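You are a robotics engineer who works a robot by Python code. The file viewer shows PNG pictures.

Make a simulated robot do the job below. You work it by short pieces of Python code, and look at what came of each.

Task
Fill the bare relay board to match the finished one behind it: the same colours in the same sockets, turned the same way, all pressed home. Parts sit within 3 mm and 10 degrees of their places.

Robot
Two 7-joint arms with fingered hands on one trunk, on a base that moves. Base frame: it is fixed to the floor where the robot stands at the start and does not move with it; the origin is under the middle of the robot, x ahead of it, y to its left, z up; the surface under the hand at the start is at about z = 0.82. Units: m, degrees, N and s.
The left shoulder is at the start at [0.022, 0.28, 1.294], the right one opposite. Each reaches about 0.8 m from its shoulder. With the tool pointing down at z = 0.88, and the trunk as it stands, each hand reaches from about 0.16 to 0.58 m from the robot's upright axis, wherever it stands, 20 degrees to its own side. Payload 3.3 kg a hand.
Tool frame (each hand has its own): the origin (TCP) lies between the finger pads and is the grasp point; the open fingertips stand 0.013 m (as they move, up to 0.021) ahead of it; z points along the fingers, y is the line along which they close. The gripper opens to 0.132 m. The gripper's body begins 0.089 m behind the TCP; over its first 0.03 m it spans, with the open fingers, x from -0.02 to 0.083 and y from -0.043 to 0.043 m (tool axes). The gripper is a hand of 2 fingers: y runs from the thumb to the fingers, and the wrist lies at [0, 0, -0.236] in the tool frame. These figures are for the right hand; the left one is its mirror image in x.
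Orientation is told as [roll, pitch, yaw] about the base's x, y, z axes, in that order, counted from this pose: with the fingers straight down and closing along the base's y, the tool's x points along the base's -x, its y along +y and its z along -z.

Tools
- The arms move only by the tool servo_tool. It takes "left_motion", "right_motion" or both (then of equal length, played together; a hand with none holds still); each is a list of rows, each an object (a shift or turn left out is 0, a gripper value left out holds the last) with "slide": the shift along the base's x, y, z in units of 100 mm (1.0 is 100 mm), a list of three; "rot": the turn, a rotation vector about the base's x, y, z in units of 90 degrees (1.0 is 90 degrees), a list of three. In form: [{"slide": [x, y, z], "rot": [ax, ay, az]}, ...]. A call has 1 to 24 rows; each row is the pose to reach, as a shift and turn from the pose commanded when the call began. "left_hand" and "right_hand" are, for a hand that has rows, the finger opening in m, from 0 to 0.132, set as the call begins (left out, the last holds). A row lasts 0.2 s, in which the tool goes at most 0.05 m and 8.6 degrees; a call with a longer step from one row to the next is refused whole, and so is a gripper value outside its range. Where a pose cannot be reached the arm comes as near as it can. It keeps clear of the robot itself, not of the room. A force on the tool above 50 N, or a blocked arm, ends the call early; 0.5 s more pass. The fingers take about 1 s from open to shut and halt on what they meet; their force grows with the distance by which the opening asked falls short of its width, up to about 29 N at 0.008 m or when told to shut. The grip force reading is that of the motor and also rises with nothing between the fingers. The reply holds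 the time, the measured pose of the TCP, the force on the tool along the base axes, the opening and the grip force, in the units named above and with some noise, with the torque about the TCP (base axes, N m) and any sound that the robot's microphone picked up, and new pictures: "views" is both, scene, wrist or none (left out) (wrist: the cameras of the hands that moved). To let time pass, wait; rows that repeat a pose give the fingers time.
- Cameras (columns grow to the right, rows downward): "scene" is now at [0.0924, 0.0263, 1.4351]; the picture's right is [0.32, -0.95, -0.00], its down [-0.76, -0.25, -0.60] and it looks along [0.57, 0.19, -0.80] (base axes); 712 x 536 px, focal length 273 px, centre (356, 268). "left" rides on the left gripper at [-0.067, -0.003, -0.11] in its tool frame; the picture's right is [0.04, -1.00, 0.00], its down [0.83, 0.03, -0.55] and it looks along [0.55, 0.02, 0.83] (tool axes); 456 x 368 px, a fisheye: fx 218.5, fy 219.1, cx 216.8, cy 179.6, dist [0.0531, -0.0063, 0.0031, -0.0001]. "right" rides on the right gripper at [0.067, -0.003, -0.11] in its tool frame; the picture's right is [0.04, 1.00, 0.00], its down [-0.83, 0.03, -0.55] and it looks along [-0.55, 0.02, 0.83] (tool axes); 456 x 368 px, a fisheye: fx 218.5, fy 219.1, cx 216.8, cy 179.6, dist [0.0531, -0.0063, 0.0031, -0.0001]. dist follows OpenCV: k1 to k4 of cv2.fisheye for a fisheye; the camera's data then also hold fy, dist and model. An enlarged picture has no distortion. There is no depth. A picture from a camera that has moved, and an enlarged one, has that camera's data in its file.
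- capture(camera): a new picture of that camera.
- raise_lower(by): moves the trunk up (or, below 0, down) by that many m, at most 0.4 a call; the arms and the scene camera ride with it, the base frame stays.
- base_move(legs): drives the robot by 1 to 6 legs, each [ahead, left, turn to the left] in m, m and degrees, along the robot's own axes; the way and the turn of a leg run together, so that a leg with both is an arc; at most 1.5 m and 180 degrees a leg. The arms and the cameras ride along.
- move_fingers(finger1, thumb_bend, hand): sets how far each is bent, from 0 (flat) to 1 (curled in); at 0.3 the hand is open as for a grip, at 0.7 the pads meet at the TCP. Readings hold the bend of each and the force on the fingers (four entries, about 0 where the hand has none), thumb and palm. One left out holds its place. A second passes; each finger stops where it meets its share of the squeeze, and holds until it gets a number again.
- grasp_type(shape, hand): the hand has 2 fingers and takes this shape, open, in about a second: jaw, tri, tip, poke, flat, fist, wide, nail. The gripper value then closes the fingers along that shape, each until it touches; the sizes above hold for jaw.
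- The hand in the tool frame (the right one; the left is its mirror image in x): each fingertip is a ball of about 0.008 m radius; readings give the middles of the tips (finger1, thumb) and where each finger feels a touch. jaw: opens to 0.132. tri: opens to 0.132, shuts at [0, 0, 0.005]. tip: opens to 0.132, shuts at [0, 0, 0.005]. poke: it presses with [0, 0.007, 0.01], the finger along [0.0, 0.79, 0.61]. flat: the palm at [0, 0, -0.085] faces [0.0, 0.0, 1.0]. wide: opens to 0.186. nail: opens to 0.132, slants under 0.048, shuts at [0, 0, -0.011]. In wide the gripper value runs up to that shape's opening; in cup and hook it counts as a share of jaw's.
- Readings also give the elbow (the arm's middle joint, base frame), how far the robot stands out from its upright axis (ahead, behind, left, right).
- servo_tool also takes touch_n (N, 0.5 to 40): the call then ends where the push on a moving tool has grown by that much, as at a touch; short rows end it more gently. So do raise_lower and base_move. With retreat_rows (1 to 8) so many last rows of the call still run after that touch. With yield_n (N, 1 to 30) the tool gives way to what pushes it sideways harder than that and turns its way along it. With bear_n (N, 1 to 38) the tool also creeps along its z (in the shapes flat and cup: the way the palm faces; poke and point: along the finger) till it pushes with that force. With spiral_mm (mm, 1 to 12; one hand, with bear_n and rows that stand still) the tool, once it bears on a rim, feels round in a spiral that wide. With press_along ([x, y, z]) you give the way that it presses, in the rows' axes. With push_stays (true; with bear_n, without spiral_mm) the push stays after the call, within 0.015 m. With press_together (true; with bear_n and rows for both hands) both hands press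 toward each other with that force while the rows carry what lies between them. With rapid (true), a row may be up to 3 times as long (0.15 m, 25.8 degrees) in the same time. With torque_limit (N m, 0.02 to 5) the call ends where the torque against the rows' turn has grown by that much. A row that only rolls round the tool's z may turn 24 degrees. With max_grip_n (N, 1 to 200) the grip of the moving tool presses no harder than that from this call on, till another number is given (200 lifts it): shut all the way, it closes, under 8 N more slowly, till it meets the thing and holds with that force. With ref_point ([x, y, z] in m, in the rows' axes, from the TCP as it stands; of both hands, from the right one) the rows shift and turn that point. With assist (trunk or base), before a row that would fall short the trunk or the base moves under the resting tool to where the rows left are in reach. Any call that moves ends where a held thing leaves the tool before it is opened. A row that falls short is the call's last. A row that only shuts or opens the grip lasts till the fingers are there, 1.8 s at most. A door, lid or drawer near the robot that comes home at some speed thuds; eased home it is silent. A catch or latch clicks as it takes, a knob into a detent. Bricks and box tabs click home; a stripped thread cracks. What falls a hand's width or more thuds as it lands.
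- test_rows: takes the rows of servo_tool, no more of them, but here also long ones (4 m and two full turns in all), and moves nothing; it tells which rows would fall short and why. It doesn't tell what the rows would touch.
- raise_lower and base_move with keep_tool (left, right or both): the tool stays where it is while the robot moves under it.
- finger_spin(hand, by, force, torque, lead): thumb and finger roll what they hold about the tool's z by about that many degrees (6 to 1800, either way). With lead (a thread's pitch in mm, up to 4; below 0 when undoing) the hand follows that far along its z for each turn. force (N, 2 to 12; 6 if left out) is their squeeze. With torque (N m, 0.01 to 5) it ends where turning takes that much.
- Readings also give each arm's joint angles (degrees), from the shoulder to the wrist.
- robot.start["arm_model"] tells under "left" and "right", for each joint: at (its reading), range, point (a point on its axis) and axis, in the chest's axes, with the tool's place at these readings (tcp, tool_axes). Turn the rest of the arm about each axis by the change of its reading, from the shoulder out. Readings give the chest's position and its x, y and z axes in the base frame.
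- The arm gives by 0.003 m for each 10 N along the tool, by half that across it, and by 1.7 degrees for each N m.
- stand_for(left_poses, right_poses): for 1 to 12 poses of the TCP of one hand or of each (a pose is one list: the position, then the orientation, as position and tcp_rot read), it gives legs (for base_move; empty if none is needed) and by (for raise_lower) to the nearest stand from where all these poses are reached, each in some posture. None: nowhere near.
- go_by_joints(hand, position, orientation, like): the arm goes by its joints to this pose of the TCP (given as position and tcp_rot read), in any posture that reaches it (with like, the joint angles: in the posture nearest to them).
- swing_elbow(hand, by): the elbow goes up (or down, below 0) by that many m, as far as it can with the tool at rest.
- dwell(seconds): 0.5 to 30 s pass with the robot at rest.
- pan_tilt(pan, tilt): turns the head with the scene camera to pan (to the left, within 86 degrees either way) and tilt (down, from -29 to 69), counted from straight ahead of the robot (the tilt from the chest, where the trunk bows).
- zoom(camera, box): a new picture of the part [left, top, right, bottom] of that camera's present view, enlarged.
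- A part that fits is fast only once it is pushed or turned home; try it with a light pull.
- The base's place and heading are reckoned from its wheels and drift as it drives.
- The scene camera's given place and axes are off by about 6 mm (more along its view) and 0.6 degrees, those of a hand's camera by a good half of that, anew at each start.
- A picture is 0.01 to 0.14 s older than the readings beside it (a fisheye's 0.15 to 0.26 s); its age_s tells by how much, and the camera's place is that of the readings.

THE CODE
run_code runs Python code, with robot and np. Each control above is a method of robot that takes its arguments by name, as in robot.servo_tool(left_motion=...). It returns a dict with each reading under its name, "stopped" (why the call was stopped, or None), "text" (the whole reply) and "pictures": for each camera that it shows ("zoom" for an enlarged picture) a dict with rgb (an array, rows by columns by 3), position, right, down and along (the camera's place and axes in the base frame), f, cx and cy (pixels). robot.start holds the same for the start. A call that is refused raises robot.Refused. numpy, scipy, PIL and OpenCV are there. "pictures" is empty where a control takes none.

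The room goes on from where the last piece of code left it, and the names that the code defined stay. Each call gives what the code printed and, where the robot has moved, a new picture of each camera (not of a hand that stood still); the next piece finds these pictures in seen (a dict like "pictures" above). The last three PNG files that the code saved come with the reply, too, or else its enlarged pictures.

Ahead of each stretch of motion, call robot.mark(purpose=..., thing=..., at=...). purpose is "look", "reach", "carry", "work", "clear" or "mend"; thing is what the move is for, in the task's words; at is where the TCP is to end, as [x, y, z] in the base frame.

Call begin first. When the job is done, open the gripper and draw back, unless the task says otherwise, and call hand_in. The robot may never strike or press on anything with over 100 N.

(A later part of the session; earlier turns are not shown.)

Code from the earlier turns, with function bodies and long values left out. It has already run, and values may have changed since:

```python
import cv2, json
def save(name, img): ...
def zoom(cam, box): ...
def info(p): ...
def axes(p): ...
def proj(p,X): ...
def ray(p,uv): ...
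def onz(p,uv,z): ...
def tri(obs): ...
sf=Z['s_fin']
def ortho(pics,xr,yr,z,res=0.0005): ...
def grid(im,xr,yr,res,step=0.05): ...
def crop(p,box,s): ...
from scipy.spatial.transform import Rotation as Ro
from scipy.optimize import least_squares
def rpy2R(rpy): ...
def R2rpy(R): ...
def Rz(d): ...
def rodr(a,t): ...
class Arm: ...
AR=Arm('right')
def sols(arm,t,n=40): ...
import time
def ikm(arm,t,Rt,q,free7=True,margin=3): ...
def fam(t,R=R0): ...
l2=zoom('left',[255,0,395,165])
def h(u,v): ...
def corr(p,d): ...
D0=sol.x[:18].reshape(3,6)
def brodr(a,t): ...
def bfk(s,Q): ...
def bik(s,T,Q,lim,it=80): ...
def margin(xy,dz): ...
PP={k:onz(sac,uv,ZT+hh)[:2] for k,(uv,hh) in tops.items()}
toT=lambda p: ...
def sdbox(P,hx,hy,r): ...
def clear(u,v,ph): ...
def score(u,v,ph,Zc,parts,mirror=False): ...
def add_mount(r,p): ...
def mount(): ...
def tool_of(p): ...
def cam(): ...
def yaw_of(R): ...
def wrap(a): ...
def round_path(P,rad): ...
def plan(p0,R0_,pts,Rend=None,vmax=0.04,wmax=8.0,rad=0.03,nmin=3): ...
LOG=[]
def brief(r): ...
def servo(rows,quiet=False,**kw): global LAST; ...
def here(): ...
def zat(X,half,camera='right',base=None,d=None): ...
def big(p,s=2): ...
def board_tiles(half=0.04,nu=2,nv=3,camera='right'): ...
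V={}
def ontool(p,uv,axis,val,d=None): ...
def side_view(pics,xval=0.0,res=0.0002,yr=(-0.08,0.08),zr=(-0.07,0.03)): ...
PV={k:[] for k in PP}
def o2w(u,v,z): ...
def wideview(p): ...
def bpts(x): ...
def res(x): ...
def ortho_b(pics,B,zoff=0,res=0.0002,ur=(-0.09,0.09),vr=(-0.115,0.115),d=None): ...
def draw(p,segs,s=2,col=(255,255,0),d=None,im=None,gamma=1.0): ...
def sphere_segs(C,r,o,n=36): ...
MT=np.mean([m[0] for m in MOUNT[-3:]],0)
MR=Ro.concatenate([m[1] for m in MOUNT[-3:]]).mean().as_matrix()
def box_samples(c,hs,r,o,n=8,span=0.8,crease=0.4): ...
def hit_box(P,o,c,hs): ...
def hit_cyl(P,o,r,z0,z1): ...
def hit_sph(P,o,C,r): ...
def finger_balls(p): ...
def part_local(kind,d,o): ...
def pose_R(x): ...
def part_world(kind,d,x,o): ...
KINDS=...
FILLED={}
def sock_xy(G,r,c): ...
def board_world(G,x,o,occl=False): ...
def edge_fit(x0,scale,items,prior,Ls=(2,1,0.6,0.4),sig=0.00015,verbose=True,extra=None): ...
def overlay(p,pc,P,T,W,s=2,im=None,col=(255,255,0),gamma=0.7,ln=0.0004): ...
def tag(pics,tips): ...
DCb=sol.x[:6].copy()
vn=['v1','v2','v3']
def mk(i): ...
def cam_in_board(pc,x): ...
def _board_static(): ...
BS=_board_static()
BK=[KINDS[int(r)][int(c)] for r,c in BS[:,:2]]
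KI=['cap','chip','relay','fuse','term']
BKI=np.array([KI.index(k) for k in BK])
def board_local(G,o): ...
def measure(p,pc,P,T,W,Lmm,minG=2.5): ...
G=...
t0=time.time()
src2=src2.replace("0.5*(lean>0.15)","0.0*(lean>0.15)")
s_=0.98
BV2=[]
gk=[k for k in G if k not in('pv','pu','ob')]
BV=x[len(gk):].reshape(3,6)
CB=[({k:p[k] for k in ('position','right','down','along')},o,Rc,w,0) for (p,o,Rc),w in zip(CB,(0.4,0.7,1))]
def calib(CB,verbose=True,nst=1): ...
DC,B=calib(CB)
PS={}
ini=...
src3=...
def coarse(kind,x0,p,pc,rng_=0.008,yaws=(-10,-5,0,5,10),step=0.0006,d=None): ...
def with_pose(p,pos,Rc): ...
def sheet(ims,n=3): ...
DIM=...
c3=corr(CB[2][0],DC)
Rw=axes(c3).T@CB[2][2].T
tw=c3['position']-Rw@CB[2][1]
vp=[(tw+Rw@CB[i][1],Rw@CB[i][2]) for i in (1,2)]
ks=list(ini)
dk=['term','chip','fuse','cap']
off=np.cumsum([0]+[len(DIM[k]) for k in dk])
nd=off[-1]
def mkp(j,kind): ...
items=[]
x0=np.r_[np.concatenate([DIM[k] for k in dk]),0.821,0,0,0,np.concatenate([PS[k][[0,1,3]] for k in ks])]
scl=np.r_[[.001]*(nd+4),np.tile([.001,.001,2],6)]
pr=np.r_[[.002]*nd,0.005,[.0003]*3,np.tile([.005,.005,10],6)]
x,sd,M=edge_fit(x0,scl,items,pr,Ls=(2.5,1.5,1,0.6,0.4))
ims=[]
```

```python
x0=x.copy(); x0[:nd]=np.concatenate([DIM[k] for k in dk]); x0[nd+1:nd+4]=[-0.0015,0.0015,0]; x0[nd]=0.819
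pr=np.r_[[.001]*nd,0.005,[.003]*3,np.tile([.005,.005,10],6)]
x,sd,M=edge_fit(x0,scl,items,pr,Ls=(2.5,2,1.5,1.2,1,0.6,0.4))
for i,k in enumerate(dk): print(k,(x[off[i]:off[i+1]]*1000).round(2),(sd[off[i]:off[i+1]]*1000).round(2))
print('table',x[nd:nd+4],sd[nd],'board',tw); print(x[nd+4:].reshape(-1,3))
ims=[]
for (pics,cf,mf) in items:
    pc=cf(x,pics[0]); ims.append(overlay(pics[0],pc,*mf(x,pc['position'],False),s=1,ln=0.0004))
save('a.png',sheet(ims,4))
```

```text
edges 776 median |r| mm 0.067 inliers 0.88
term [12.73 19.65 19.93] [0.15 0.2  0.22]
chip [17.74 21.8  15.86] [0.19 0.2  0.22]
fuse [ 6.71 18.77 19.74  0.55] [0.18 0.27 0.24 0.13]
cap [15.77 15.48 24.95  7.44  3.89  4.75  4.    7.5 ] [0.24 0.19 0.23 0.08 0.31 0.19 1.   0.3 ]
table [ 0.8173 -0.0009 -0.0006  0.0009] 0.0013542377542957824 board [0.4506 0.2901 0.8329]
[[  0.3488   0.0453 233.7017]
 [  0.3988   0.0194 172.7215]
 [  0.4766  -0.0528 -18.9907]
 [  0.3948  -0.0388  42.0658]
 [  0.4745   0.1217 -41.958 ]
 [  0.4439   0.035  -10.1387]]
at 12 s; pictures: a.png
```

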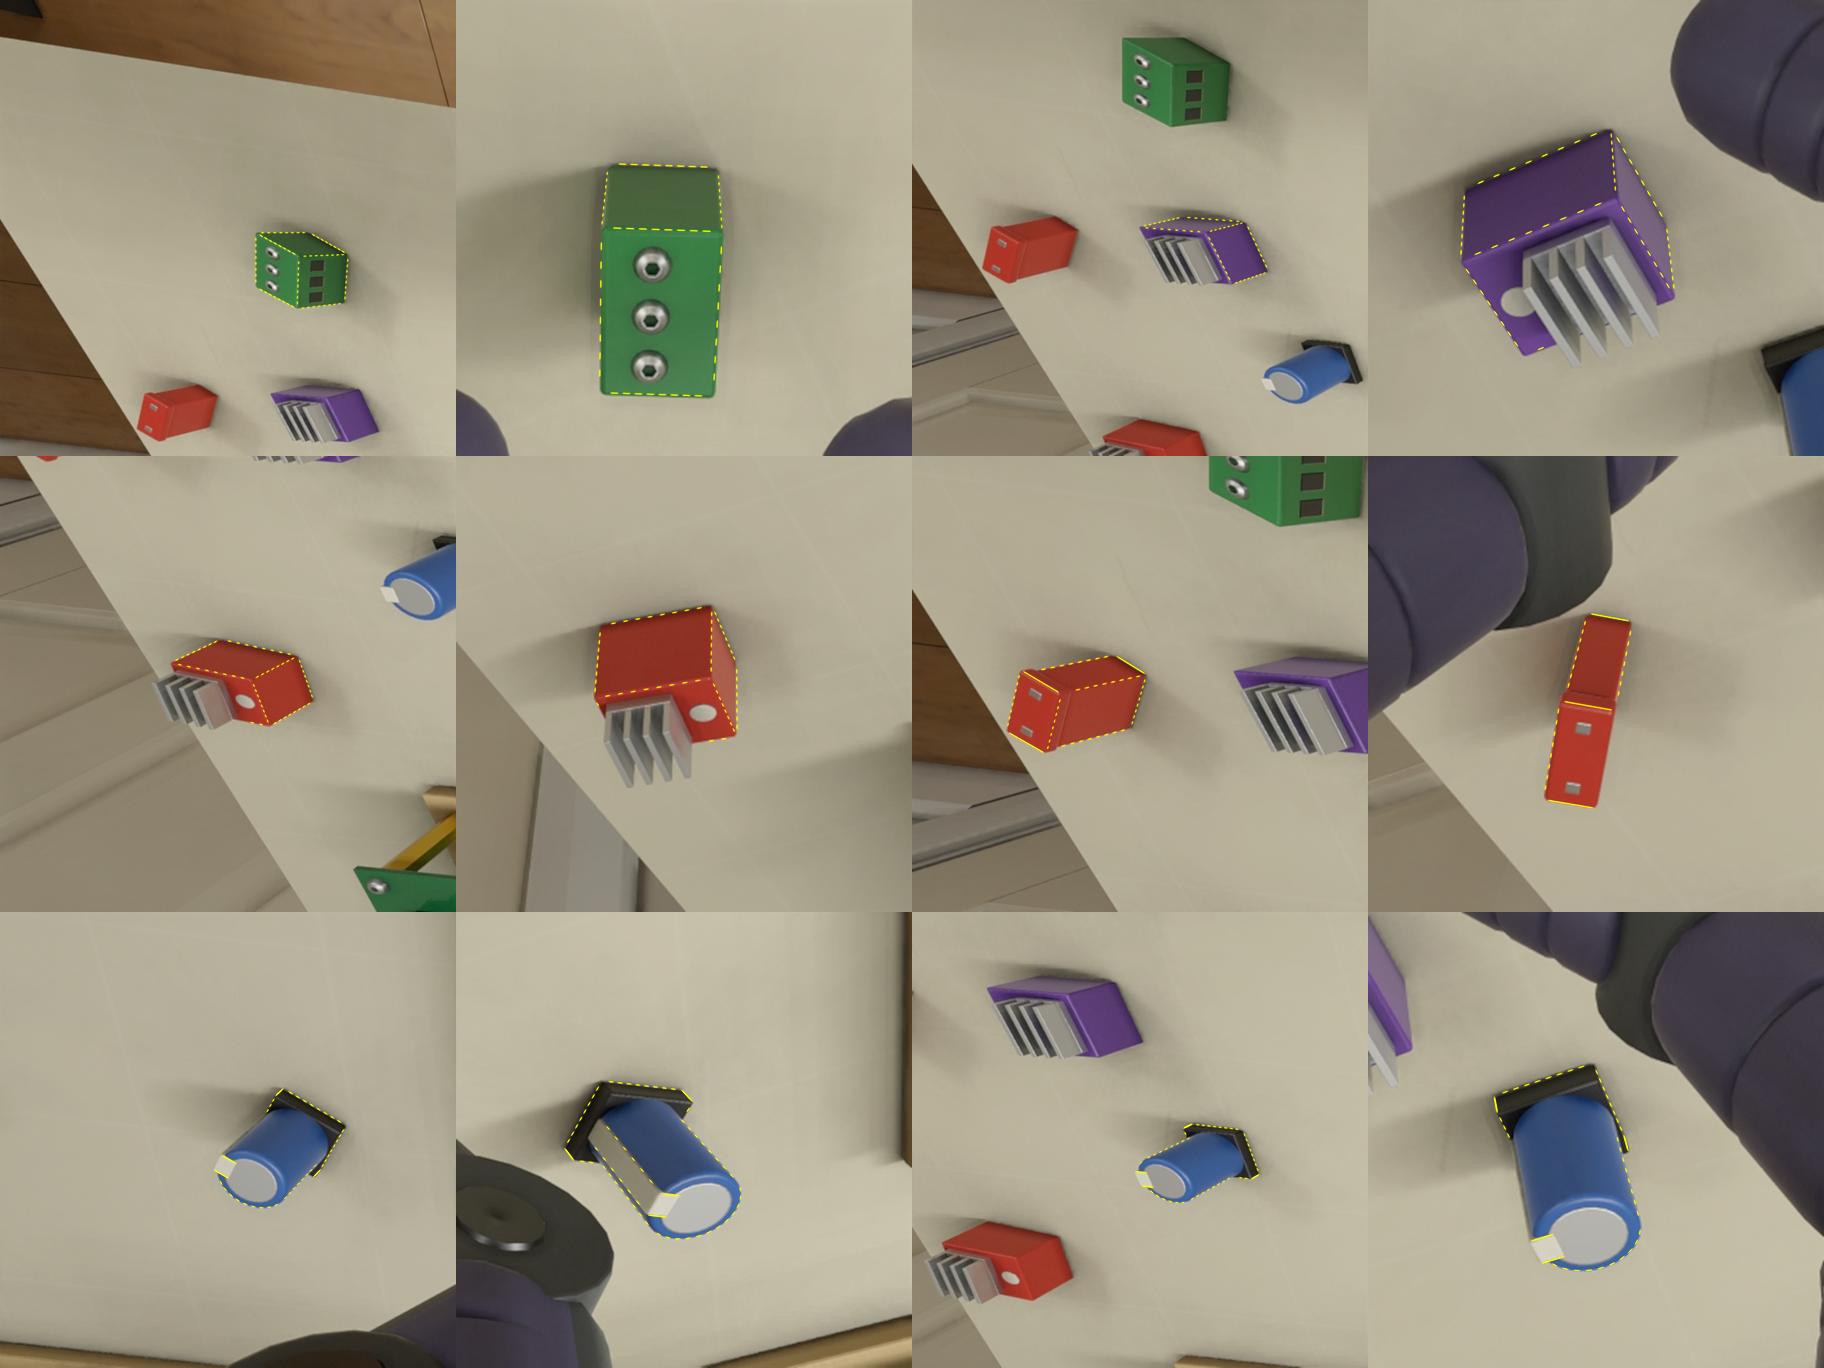

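```python
for i,k in enumerate(dk): DIM[k]=list(x[off[i]:off[i+1]])
DIM['term']=[0.01275,0.0197,0.0199]; DIM['chip']=[0.01775,0.02175,0.0159]; DIM['fuse']=[0.00675,0.01875,0.0198,0.00055]; DIM['cap']=[0.0157,0.0157,0.025,0.00744,0.0039,0.00475,0.004,0.0075]; DIM['relay']=[0.01575,0.02775,0.024]
ZT=0.8173
for j,k in enumerate(ks): PS[k]=np.r_[x[nd+4+3*j:nd+6+3*j],ZT,x[nd+6+3*j]]
KIND={k:{'rel':'relay','chi':'chip','ter':'term','fus':'fuse','cap':'cap'}[k[:3]] for k in PP}
def plan(p0,R0_,pts,Rend=None,vmax=0.04,wmax=8.2,rad=0.03,nmin=3,tail=2.6):
    y0=yaw_of(R0_); D=round_path([list(p0)+[0]]+[list(p) for p in pts],rad)
    d=np.diff(D,axis=0); c=np.r_[0,np.cumsum(np.maximum(np.maximum(np.linalg.norm(d[:,:3],axis=1)/vmax,np.abs(d[:,3])/wmax),1e-9))]
    n=int(min(24,max(nmin,np.ceil(c[-1]+tail)))); k=np.arange(1,n+1); lo,hi=0,50
    for _ in range(50):
        s=(lo+hi)/2; v=np.minimum(1,s*np.minimum(1.5*(k-0.4),(n-k+0.5)**1.3))
        if v.sum()>c[-1]: hi=s
        else: lo=s
    cs=np.cumsum(v)/v.sum()*c[-1]; W=np.stack([np.interp(cs,c,D[:,j]) for j in range(4)],1)
    Re=rpy2R([0,0,y0+D[-1,3]]) if Rend is None else Rend
    fix=Ro.from_matrix((Rz(D[-1,3])@R0_).T@Re).as_rotvec(); rows=[]
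    for w,f in zip(W,cs/c[-1]):
        R=Rz(w[3])@R0_@Ro.from_rotvec(fix*f).as_matrix()
        rows.append({'slide':[float(x) for x in (w[:3]-p0)*10],'rot':[float(x) for x in Ro.from_matrix(R@R0_.T).as_rotvec(degrees=True)/90]})
    return rows
def snap(X,half):
    p=zat(X,half)
    if p is not None: p['tips']=LAST['right_fingertips']
    return p
STILL=[{'slide':[0,0,0]}]
k='termG2'; GH=dict(term=0.015,chip=0.013,fuse=0.0145,cap=0.019,relay=0.019)
p0,Rn=here(); tg=np.r_[PS[k][:2],ZT+GH['term']+0.0057]; dy=wrap(PS[k][3]+90-yaw_of(Rn)); print(tg,dy)
robot.mark(purpose='reach',thing='green terminal block',at=list(map(float,tg)))
r=servo(plan(p0,Rn,[(*tg[:2],p0[2]-0.015,dy),(*tg,dy)],vmax=0.018,rad=0.01))
t,R=here(); print(t); a=snap(t+R@[0,0,0.012],0.025)
r=servo(STILL,right_hand=0.0); print(r['right_fingertips'],r['right_finger forces'],[ (k,v) for k,v in r.items() if 'touch' in k])
t,R=here(); print(t); b=snap(t+R@[0,0,0.012],0.025)
save('a.png',sheet([big(a,1.5),big(b,1.5)],2))
```

```text
[0.3488 0.0453 0.838 ] 0.5653460758062465
t 13.3 pos [0.3494, 0.0457, 0.837] rot [-0.2, 0.1, -36.5] F [0.6, -0.2, 0.1] open 0.0258 grip 0.0 q [85.6, 93.7, -132.2, 121.1, -47.4, -22.1, 79.7] | stopped: None
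   > right joints allow a turn about the tool's z of: [90.0, -250.0]
[0.3481 0.0459 0.8385]
t 14.8 pos [0.3496, 0.0459, 0.8372] rot [-0.1, 0.1, -36.5] F [1.1, -0.4, 0.7] open 0.0088 grip 29.5 q [85.7, 93.8, -132.2, 121.2, -47.4, -22.1, 79.7] | stopped: None
   > right joints allow a turn about the tool's z of: [90.0, -250.0]
[[0.0002, 0.0123, 0.0054], [0.0, -0.0114, 0.004]] [28.0, 0.0, 0.0, 0.1, 28.1, 0.0] [('right_touch', [[0.0001, 0.0073, 0.0049], [-0.0006, -0.006, 0.0034]])]
[0.3483 0.0462 0.8387]
at 15 s; pictures: scene, right, a.png
```

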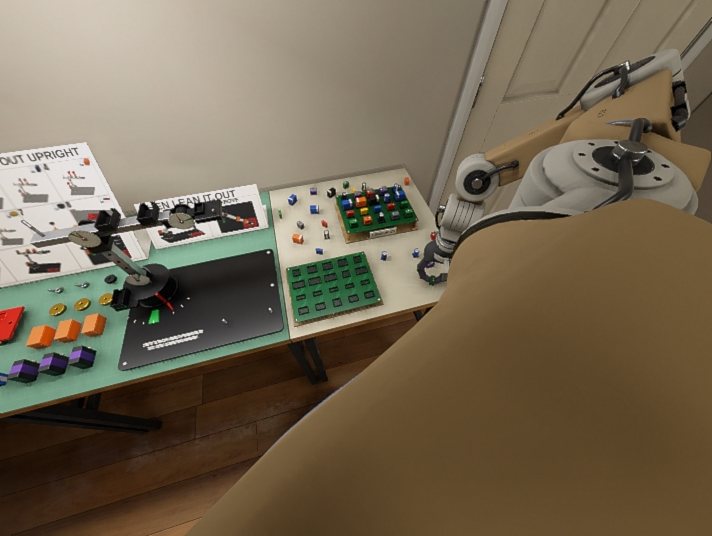

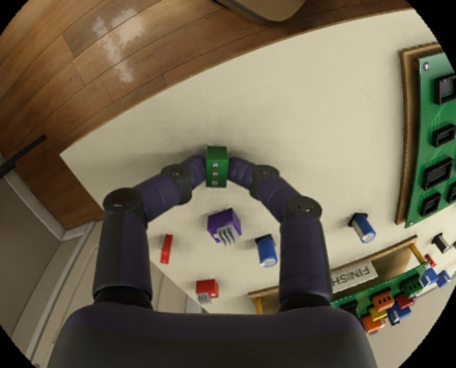

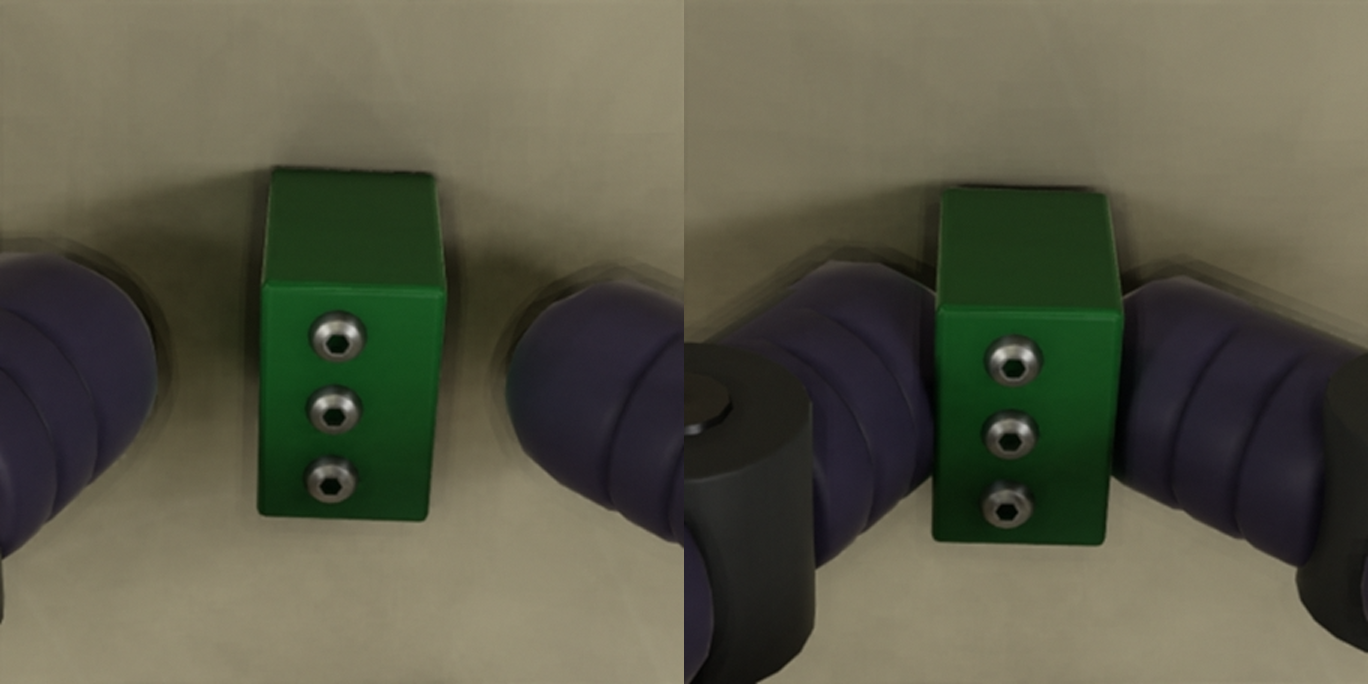

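```python
def fit_part(kind,x0,pics,pr=(0.003,0.003,0.0005,5),Ls=(1.2,0.8,0.5,0.4),verbose=True):
    n=len(x0); scl=[.001,.001,.001,2,2,2][:n]
    return edge_fit(x0,scl,[([p],lambda x,p:corr(p,DC),lambda x,o,occl:part_world(kind,DIM[kind],x,o)) for p in pics],pr,Ls=Ls,verbose=verbose)[:2]
def show_part(kind,x,p,s=1.5,im=None,col=(255,255,0)):
    pc=corr(p,DC); return overlay(p,pc,*part_world(kind,DIM[kind],x,pc['position']),s=s,ln=0.0003,im=im,col=col)
def in_tool(x,p):
    t,R=tool_of(p); return R.T@(x[:3]-t), R.T@pose_R(x)
xa,sd=fit_part('term',PS[k],[a],pr=(.003,.003,.003,5),Ls=(2,1.2,.8,.5,.4)); print(xa,sd,in_tool(xa,a)[0])
xb,sd=fit_part('term',np.r_[xa+[0,0,0.001,0],0,0],[b],pr=(.003,.003,.003,5,5,5),Ls=(2,1.2,.8,.5,.4)); print(xb,sd,in_tool(xb,b))
save('a.png',sheet([show_part('term',xa,a),show_part('term',xb,b)],2))
for r_,c_ in LOG: 
    q=np.array(r_['right_joint angles']); tt,RR,_=AR.fk(q); A=np.array(r_['chest axes']); 
    print(np.array(r_['right_position'])-tool_of(c_)[0], np.array(r_['chest position'])+A.T@tt-tool_of(c_)[0],np.array(r_['chest position'])+A@tt-tool_of(c_)[0])
```

```text
edges 56 median |r| mm 0.030 inliers 1.00
[  0.348    0.0465   0.8164 233.9623] [0.0003 0.0002 0.0007 0.669 ] [0.0005 0.0005 0.0221]
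edges 45 median |r| mm 0.035 inliers 0.98
[  0.3475   0.0459   0.8197 233.8127  -0.825   -1.6845] [0.0004 0.0004 0.0008 1.841  1.2258 1.048 ] (array([ 0.0006, -0.0006,  0.019 ]), array([[-0.0044, -0.9999, -0.0167],
       [-0.9996,  0.0039,  0.0278],
       [-0.0277,  0.0168, -0.9995]]))
[ 0.0008 -0.0005 -0.0024] [-0.0028 -0.0037  0.0009] [-0.236  -0.2552  0.0063]
[-0.0013 -0.0003  0.0015] [-0.0029 -0.0034  0.001 ] [-0.3915 -0.1201  0.003 ]
[ 0.0013 -0.0002 -0.0015] [-0.0021 -0.0029 -0.001 ] [-0.3924 -0.1205  0.0011]
[ 0.0013 -0.0003 -0.0015] [-0.0021 -0.0025 -0.0008] [-0.3919 -0.1203  0.0013]
at 15 s; pictures: a.png
```

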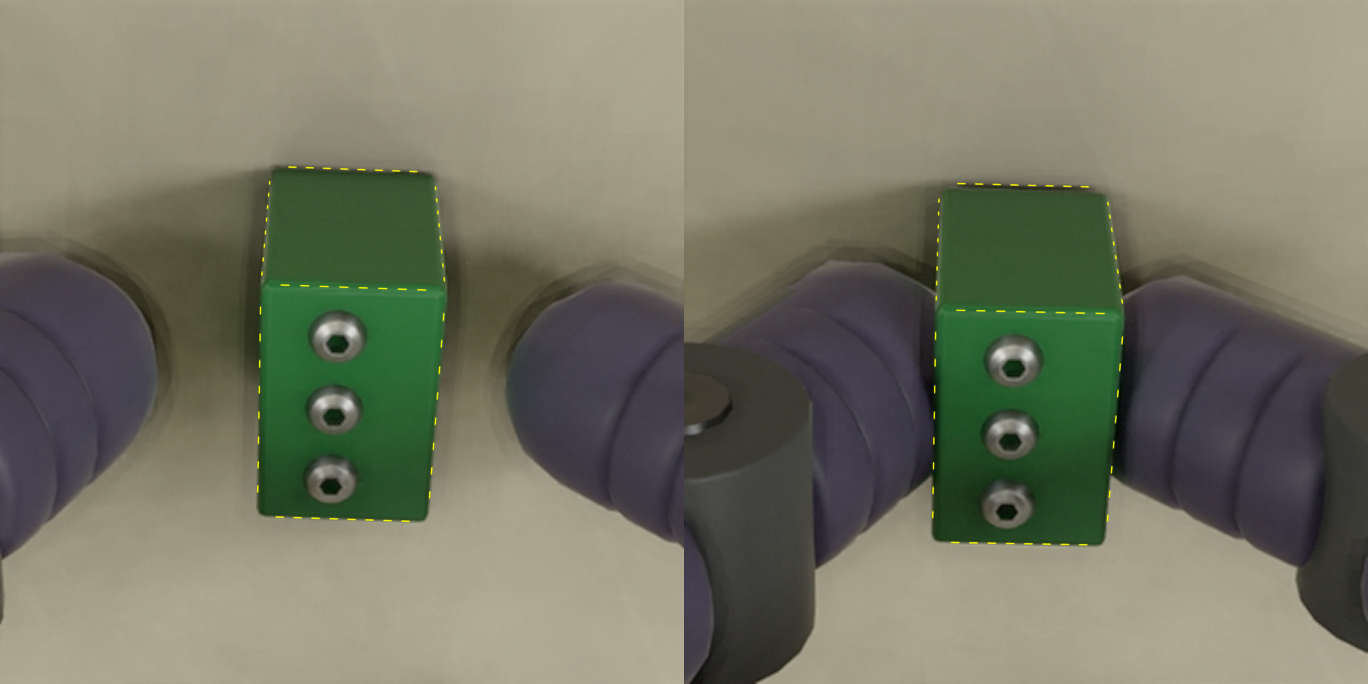

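```python
HELD=in_tool(xb,b)
def sock_pos(r,c,Bx=None):
    Bx=B if Bx is None else Bx
    return np.asarray(Bx[:3])+pose_R(Bx)@np.r_[sock_xy(G,r,c),0]
def held_pose(p,H=None):
    H=HELD if H is None else H
    t,R=tool_of(p); Rp=R@H[1]; yaw=np.degrees(np.arctan2(Rp[1,0],Rp[0,0])); v=Ro.from_matrix(Rz(yaw).T@Rp).as_rotvec(degrees=True)
    return np.r_[t+R@H[0],yaw,v[0],v[1]]
def fit_board(r,c,half=0.03,n=3,Ls=(2.0,1.2,0.7,0.5),held=None,B0=None,ext=1.0):
    b=cam(); S=sock_pos(r,c); t,R=tool_of(b); pics=[]
    # tiles over the part of the board near the socket
    lc=sock_xy(G,r,c); us=np.clip(lc[0],-0.025,0.025)+np.array([-.055,0,.055])*ext; vs=np.clip(lc[1],-0.055,0.055)+np.array([-.055,0,.055])*ext
    for u in us:
        for v in vs:
            z=zat(np.asarray(B[:3])+Rz(B[3])@[u,v,0.003],half+0.004,base=b)
            if z is not None: z['tips']=LAST['right_fingertips']; pics.append(z)
    def mf(x,o,occl):
        P,T,W=board_world(G,x,o,occl)
        if occl and held is not None:
            kind,xh=held; Rh=pose_R(xh); d=DIM[kind]; W=W*~hit_box((P-xh[:3])@Rh,Rh.T@(o-xh[:3]),[0,0,d[2]/2+0.003],np.array([d[0]/2+0.0015,d[1]/2+0.0015,d[2]/2+0.005]))
        return P,T,W
    x,sd,M=edge_fit(np.r_[B if B0 is None else B0,0,0],[.001]*3+[.3]*3,[(pics,lambda x,p:corr(p,DC),mf)],[.003,.003,.003,.6,.2,.2],Ls=Ls)
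    return x,sd,pics,mf
p0,Rn=here(); dy=wrap(B[3]-held_pose(cam())[3]); S=sock_pos(3,4); tg=S+[0,0,0.013]-Rz(dy)@Rn@HELD[0]; print(dy,tg)
robot.mark(purpose='carry',thing='green terminal block',at=list(map(float,tg-[0,0,0.013])))
rows=plan(p0,Rn,[(*p0[:2],0.885,4),(*tg[:2],0.888,dy-2),(*tg,dy)],rad=0.035)
print(len(rows),robot.test_rows(right_motion=rows)['text'].split('\n')[0])
r=servo(rows); print(here()[0])
LAST=robot.dwell(seconds=0.5); brief(LAST); t,R=here(); print(t)
hp=snap(t+R@[0,0,0.018],0.024)
xh,sd=fit_part('term',held_pose(hp),[hp],pr=(.002,.002,.002,4,4,4)); print(xh,sd,in_tool(xh,hp)[0])
xB,sd,pics,mf=fit_board(3,4,held=('term',xh)); print(xB,sd)
pc=corr(hp,DC); im=show_part('term',xh,hp,2); im=overlay(hp,pc,*mf(xB,pc['position'],True),s=2,im=im,col=(255,0,255)); save('a.png',im)
save('b.png',sheet([overlay(p,corr(p,DC),*mf(xB,pc['position'],True),s=1) for p in pics],3))
print('part - socket',(xh[:3]-sock_pos(3,4,xB))*1000,wrap(xh[3]-xB[3]))
```

```text
116.08377683460424 [0.3791 0.2186 0.8656]
18 every row is in reach
t 18.8 pos [0.3801, 0.2178, 0.8644] rot [0.1, 0.2, 79.8] F [0.2, 1.0, 0.2] open 0.0088 grip 28.7 q [84.2, 56.6, -118.4, 126.5, -64.0, -22.3, 10.3] | stopped: None
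   > right joints allow a turn about the tool's z of: [160.0, -180.0]
[0.3784 0.2185 0.8648]
t 19.3 pos [0.3801, 0.2178, 0.8646] rot [0.1, 0.2, 79.7] F [0.6, 0.5, -0.1] open 0.0087 grip 28.8 q [84.2, 56.7, -118.4, 126.6, -64.0, -22.3, 10.4] | stopped: None
[0.3783 0.2185 0.8651]
edges 49 median |r| mm 0.048 inliers 0.84
[  0.3786   0.2182   0.8463 -10.5086  -0.0738  -1.8518] [0.0003 0.0004 0.0009 1.5981 1.2559 0.8478] [ 0.0002 -0.0004  0.0187]
edges 165 median |r| mm 0.052 inliers 0.89
[  0.4495   0.2932   0.8327 -10.3054   0.0338   0.2193] [0.0001 0.0001 0.0001 0.0636 0.0937 0.0804]
part - socket [ 0.1769 -2.5032 13.4276] -0.20322154721503694
at 19 s; pictures: scene, right, a.png, b.png
```

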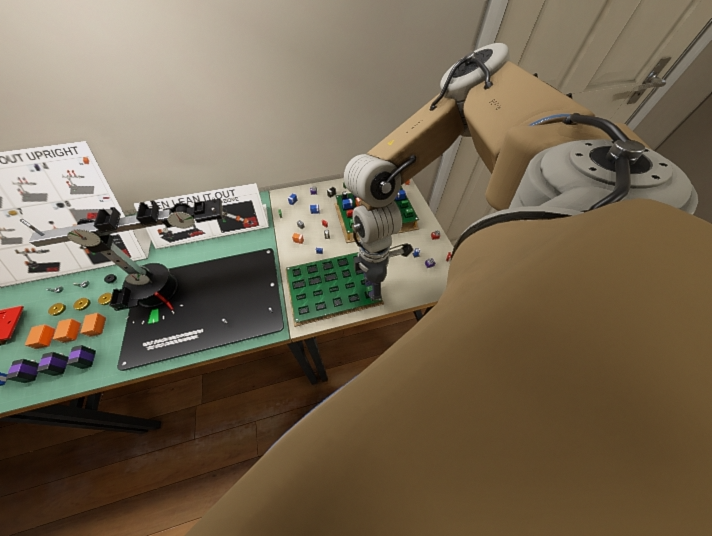

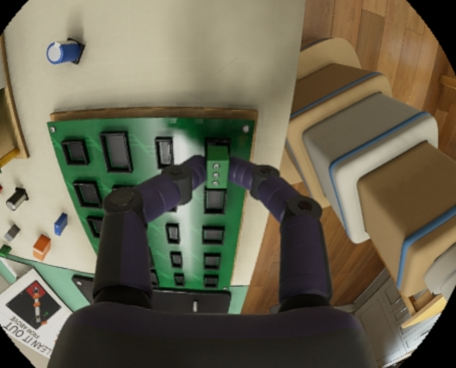

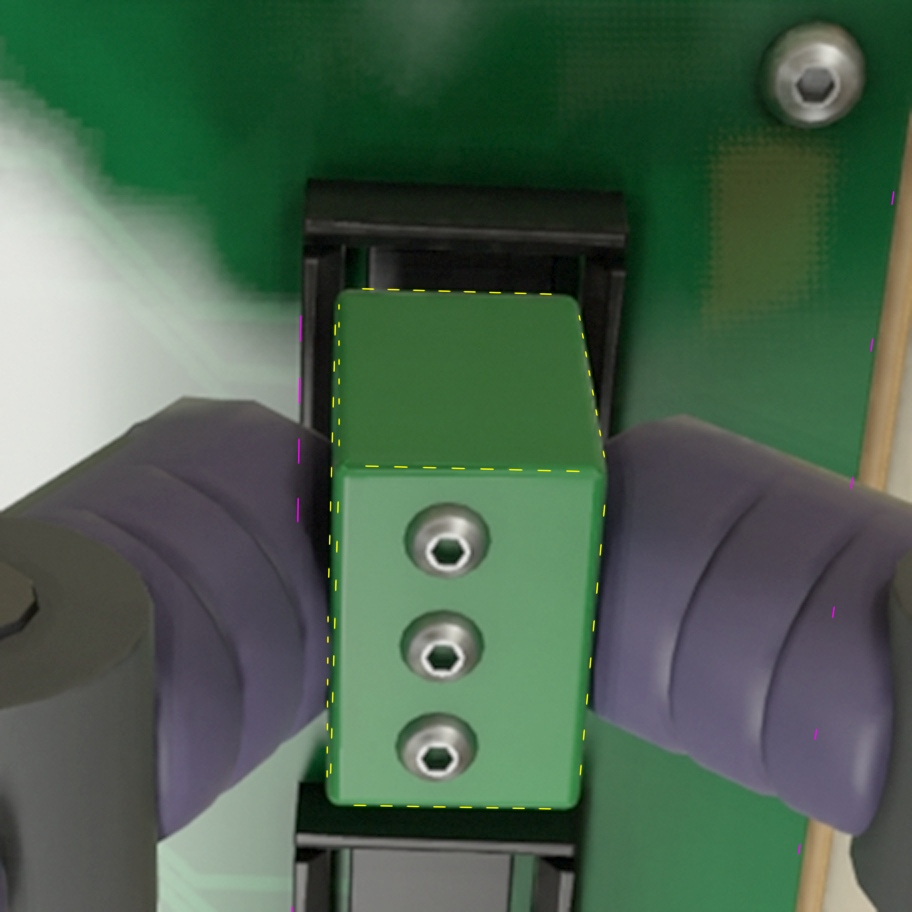

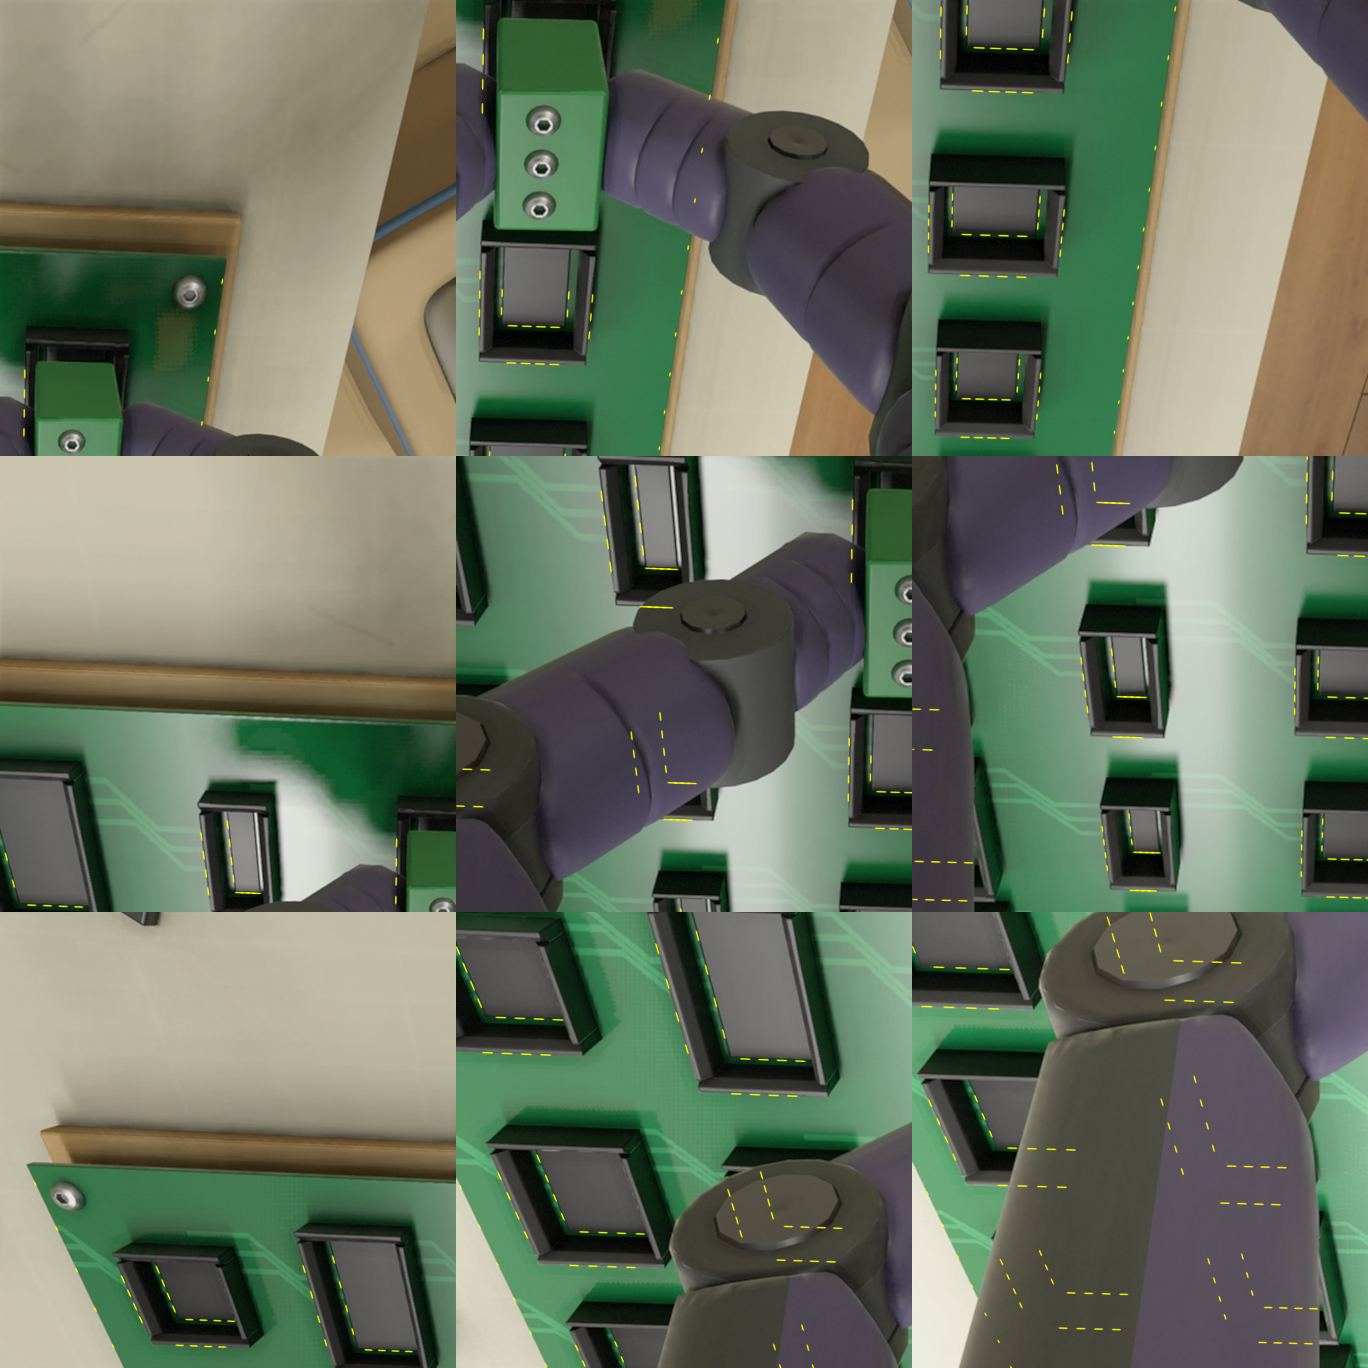

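```python
HELD=in_tool(xh,hp); CB.append(({k_:hp[k_] for k_ in ('position','right','down','along')},)+cam_in_board(corr(hp,DC),xB)+(1,0))
def rows_rel(P,rv=np.zeros(3),fr=None):
    fr=np.ones(len(P)) if fr is None else fr
    return [{'slide':[float(v) for v in np.asarray(p)*10],'rot':[float(v) for v in np.asarray(rv)*f/90]} for p,f in zip(P,fr)]
S=sock_pos(3,4,xB); Rp=pose_R(xh); Rt=pose_R(xB)
rv=Ro.from_matrix(Rt@Rp.T).as_rotvec(degrees=True)*np.array([0.6,0.6,1]); Rc_=Ro.from_rotvec(rv,degrees=True).as_matrix()
tf=S-Rc_@(xh[:3]-t); d=tf-t; print(rv,d); ZSEAT=tf[2]
P=[np.r_[d[:2]*0.6,-0.002],np.r_[d[:2],-0.004]]+[np.r_[d[:2],z] for z in np.arange(-0.006,d[2]-0.0035,-0.002)]
r=servo(rows_rel(P,rv,[0.6]+[1]*(len(P)-1)),touch_n=5); t,R=here(); print('above seat mm',(t-tf)*1000)
a=snap(t+R@[0,0,0.018],0.024); save('a.png',show_part('term',held_pose(a),a,2))
```

```text
[0.288  1.2105 0.2036] [ 0.0002  0.0024 -0.0134]
t 21.5 pos [0.3787, 0.2192, 0.8541] rot [1.4, -0.1, 79.7] F [-0.4, -0.9, 0.6] open 0.0089 grip 29.1 q [82.2, 56.5, -118.2, 123.6, -61.8, -21.3, 7.4] | stopped: stopped in row 8 (right hand): the force on the tool changed by as much as was asked; the commanded pose now lies on the row's line, as far along as the tool got
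   > right joints allow a turn about the tool's z of: [160.0, -180.0]
   > stopped in row 8 (right hand): the force on the tool changed by as much as was asked; the commanded pose now lies on the row's line, as far along as the tool got
above seat mm [-0.6811  0.1098  2.6928]
at 21 s; pictures: scene, right, a.png
```

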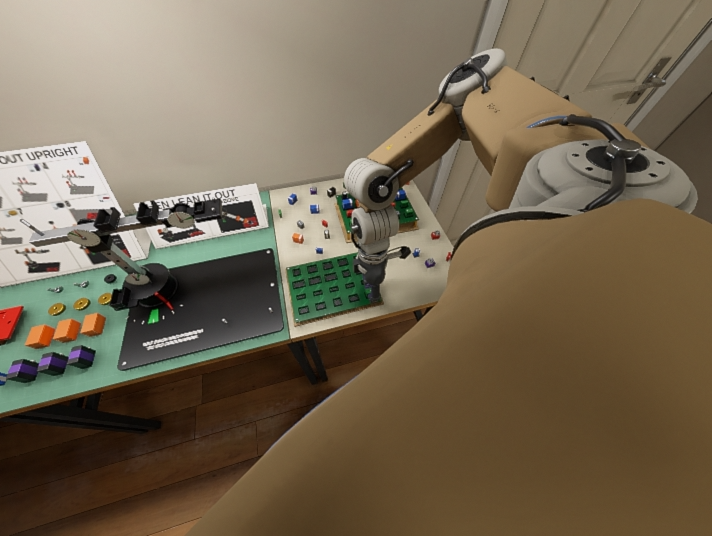

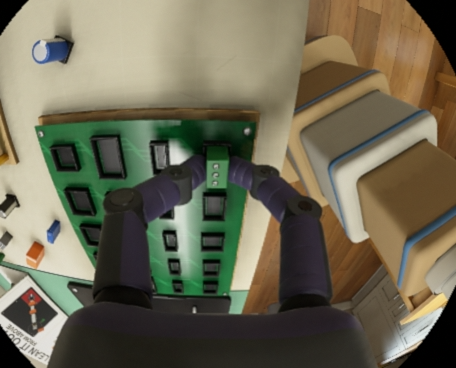

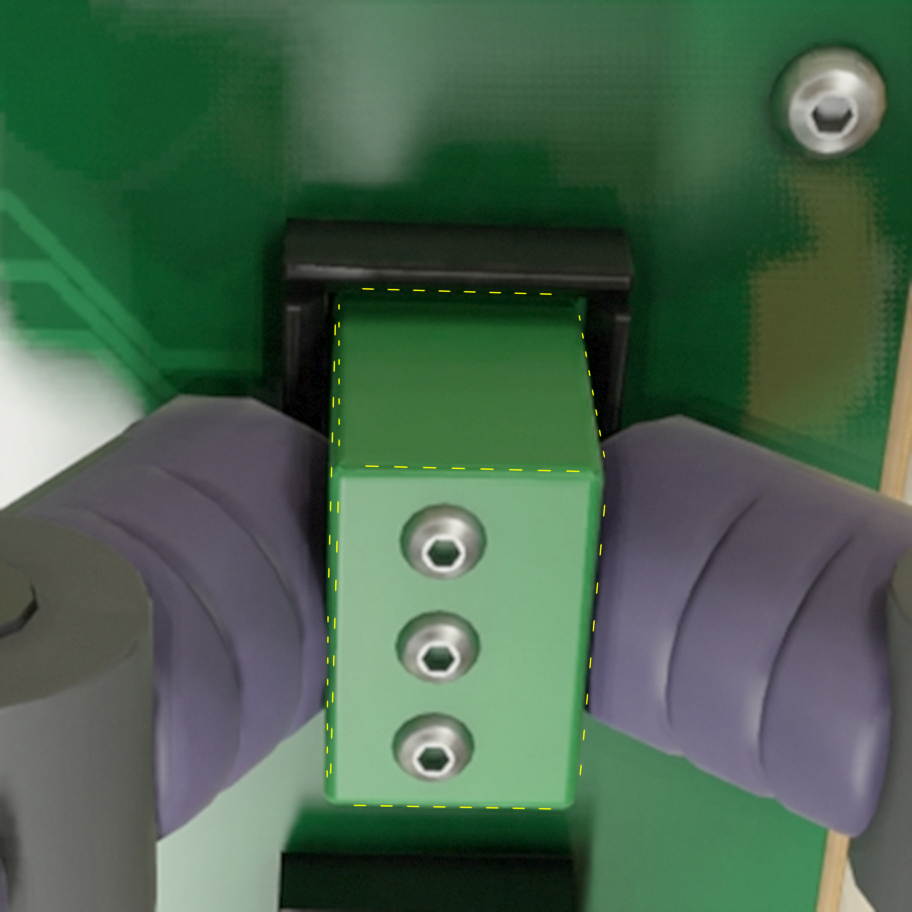

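```python
robot.mark(purpose='work',thing='green terminal block',at=list(map(float,tf)))
r=servo(STILL*5,bear_n=12); t,R=here(); print('above seat mm',(t-tf)*1000, r['right_fingertips'],r.get('right_touch'),r['right_finger forces'])
a=snap(t+R@[0,0,0.018],0.024); save('a.png',show_part('term',held_pose(a),a,2))
```

```text
t 22.6 pos [0.3795, 0.2196, 0.8535] rot [1.5, 0.0, 79.8] F [-1.7, -2.2, 11.5] open 0.009 grip 28.9 q [82.0, 56.4, -118.1, 123.2, -61.6, -21.0, 6.9] | stopped: None
   > right joints allow a turn about the tool's z of: [160.0, -180.0]
   > heard: snap
above seat mm [-0.2191 -0.4777  2.3591] [[0.0, 0.0111, 0.0041], [0.0, -0.0114, 0.004]] [[0.0004, 0.0078, 0.0065], [-0.0002, -0.0056, 0.0041]] [40.2, 0.0, 0.0, 0.0, 31.0, 0.0]
at 23 s; pictures: scene, a.png
```

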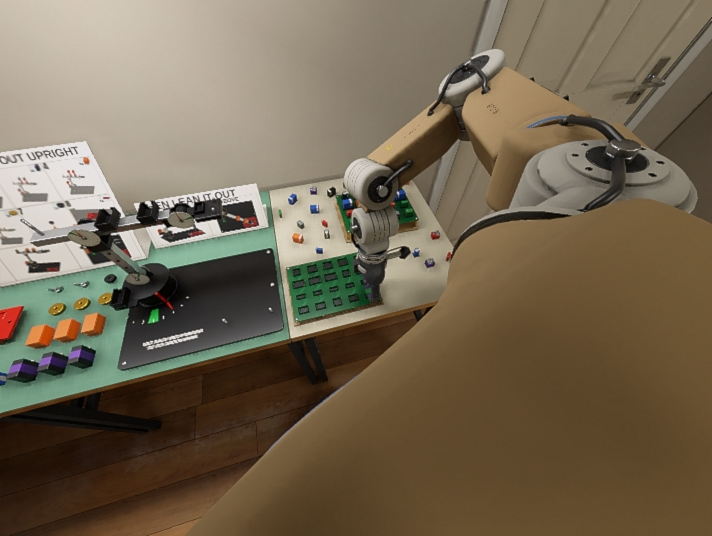

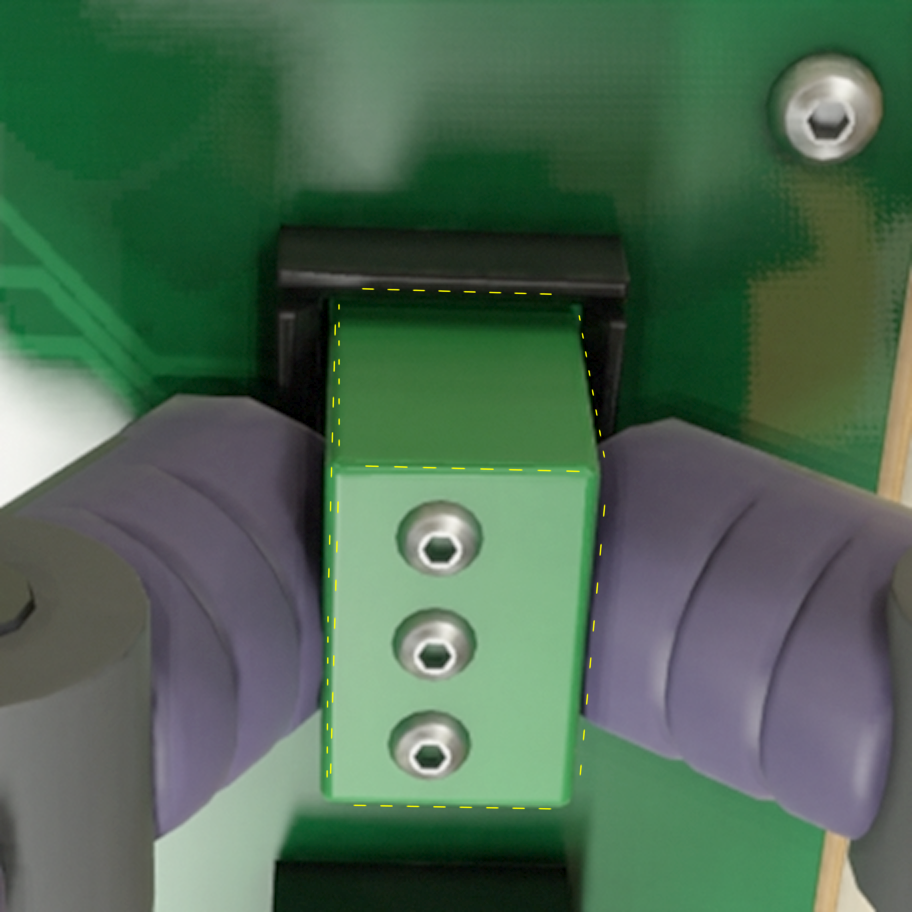

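```python
xh2,sd=fit_part('term',held_pose(a),[a],pr=(.002,.002,.002,4,4,4)); print(xh2,sd,in_tool(xh2,a)[0])
xB2,sd,pics,mf=fit_board(3,4,held=('term',xh2),B0=xB[:4]); print(xB2,sd); print('part - socket',(xh2[:3]-sock_pos(3,4,xB2))*1000)
# finished board from the start pictures
FILL0=dict(FILLED); FILLED.update({(r_,c_):1 for r_ in range(4) for c_ in range(5)})
sfc=corr(sf,D0[0]); l2c=corr(l2,D0[1])
fp=[(sfc,dict(b0=(232,67),b1=(611,215),b2=(494,436),b3=(87,256)))]
def rs(x):
    P=bpts(np.r_[x,0.0767*.98,0.1053*.98,0,0]); return np.concatenate([proj(sfc,P[k_])-np.array(uv)-0.5 for k_,uv in fp[0][1].items()])
s=least_squares(rs,[0.62,0.07,0.86,-12]); print(s.x,s.fun)
xF,sd,M=edge_fit(np.r_[s.x,0,0],[.001]*3+[.3]*3,[([sf],lambda x,p:sfc,lambda x,o,occl:board_world(G,x,o,occl))],[.003,.003,.003,.6,.4,.4],Ls=(1.5,1,0.8)); print(xF,sd)
im=overlay(sf,sfc,*board_world(G,xF,sfc['position'],True),s=2,col=(255,0,255))
for (r_,c_) in [(3,0),(3,1),(3,3),(3,4),(2,0),(2,1),(2,2),(2,3),(2,4),(1,0),(1,1),(1,4),(0,1),(0,3),(1,3),(0,4)]:
    kind=KINDS[r_][c_]; yw={(0,1):180,(1,3):180,(0,4):-90}.get((r_,c_),0)
    def mfp(x,o,occl):
        P,T,W=part_world(kind,DIM[kind],np.r_[sock_pos(r_,c_,xF)+[0,0,x[0]],xF[3]+yw,xF[4:]],o); return P,T,W*(P[:,2]>xF[2]+0.012)
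    x,sd,M=edge_fit([0.001],[.001],[([sf],lambda x,p:sfc,mfp)],[.005],Ls=(2,1.5,1),verbose=False); print((r_,c_),kind,x*1000)
    im=overlay(sf,sfc,*mfp(x,sfc['position'],False),s=2,im=im)
FILLED.clear(); FILLED.update(FILL0)
save('a.png',im)
s_=zat(sock_pos(3,4,xB2)+[0,0,0.015],0.04,'scene'); save('b.png',255*(big(s_,1.5)/255.)**0.6)
```

```text
edges 49 median |r| mm 0.032 inliers 0.96
[  0.3784   0.2196   0.8357 -10.5305  -0.5399  -0.1197] [0.0003 0.0004 0.0009 1.6143 1.256  0.8386] [ 0.0008 -0.0007  0.0183]
edges 178 median |r| mm 0.056 inliers 0.94
[  0.4493   0.2931   0.8332 -10.0887  -0.0634   0.1271] [0.0001 0.0001 0.0001 0.0598 0.0808 0.0723]
part - socket [-0.1114 -0.8399  2.2522]
[  0.6302   0.0693   0.8594 -12.1917] [-0.0858  1.692   0.7585  0.732   0.4637 -1.3868 -1.1695 -0.7472]
edges 57 median |r| mm 0.090 inliers 0.81
[  0.636    0.0701   0.8534 -12.156    0.0281  -0.6045] [0.0013 0.0001 0.0009 0.1519 0.1763 0.3238]
(3, 0) term [1.3349]
(3, 1) term [1.5527]
(3, 3) term [1.2425]
(3, 4) term [1.0752]
(2, 0) fuse [1.4469]
(2, 1) fuse [1.1844]
(2, 2) fuse [1.0263]
(2, 3) fuse [1.1333]
(2, 4) fuse [0.7348]
(1, 0) relay [2.2326]
(1, 1) relay [2.0514]
(1, 4) relay [1.5388]
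(0, 1) chip [0.3804]
(0, 3) chip [0.2984]
(1, 3) cap [-0.0332]
(0, 4) cap [0.323]
at 23 s; pictures: a.png, b.png
```

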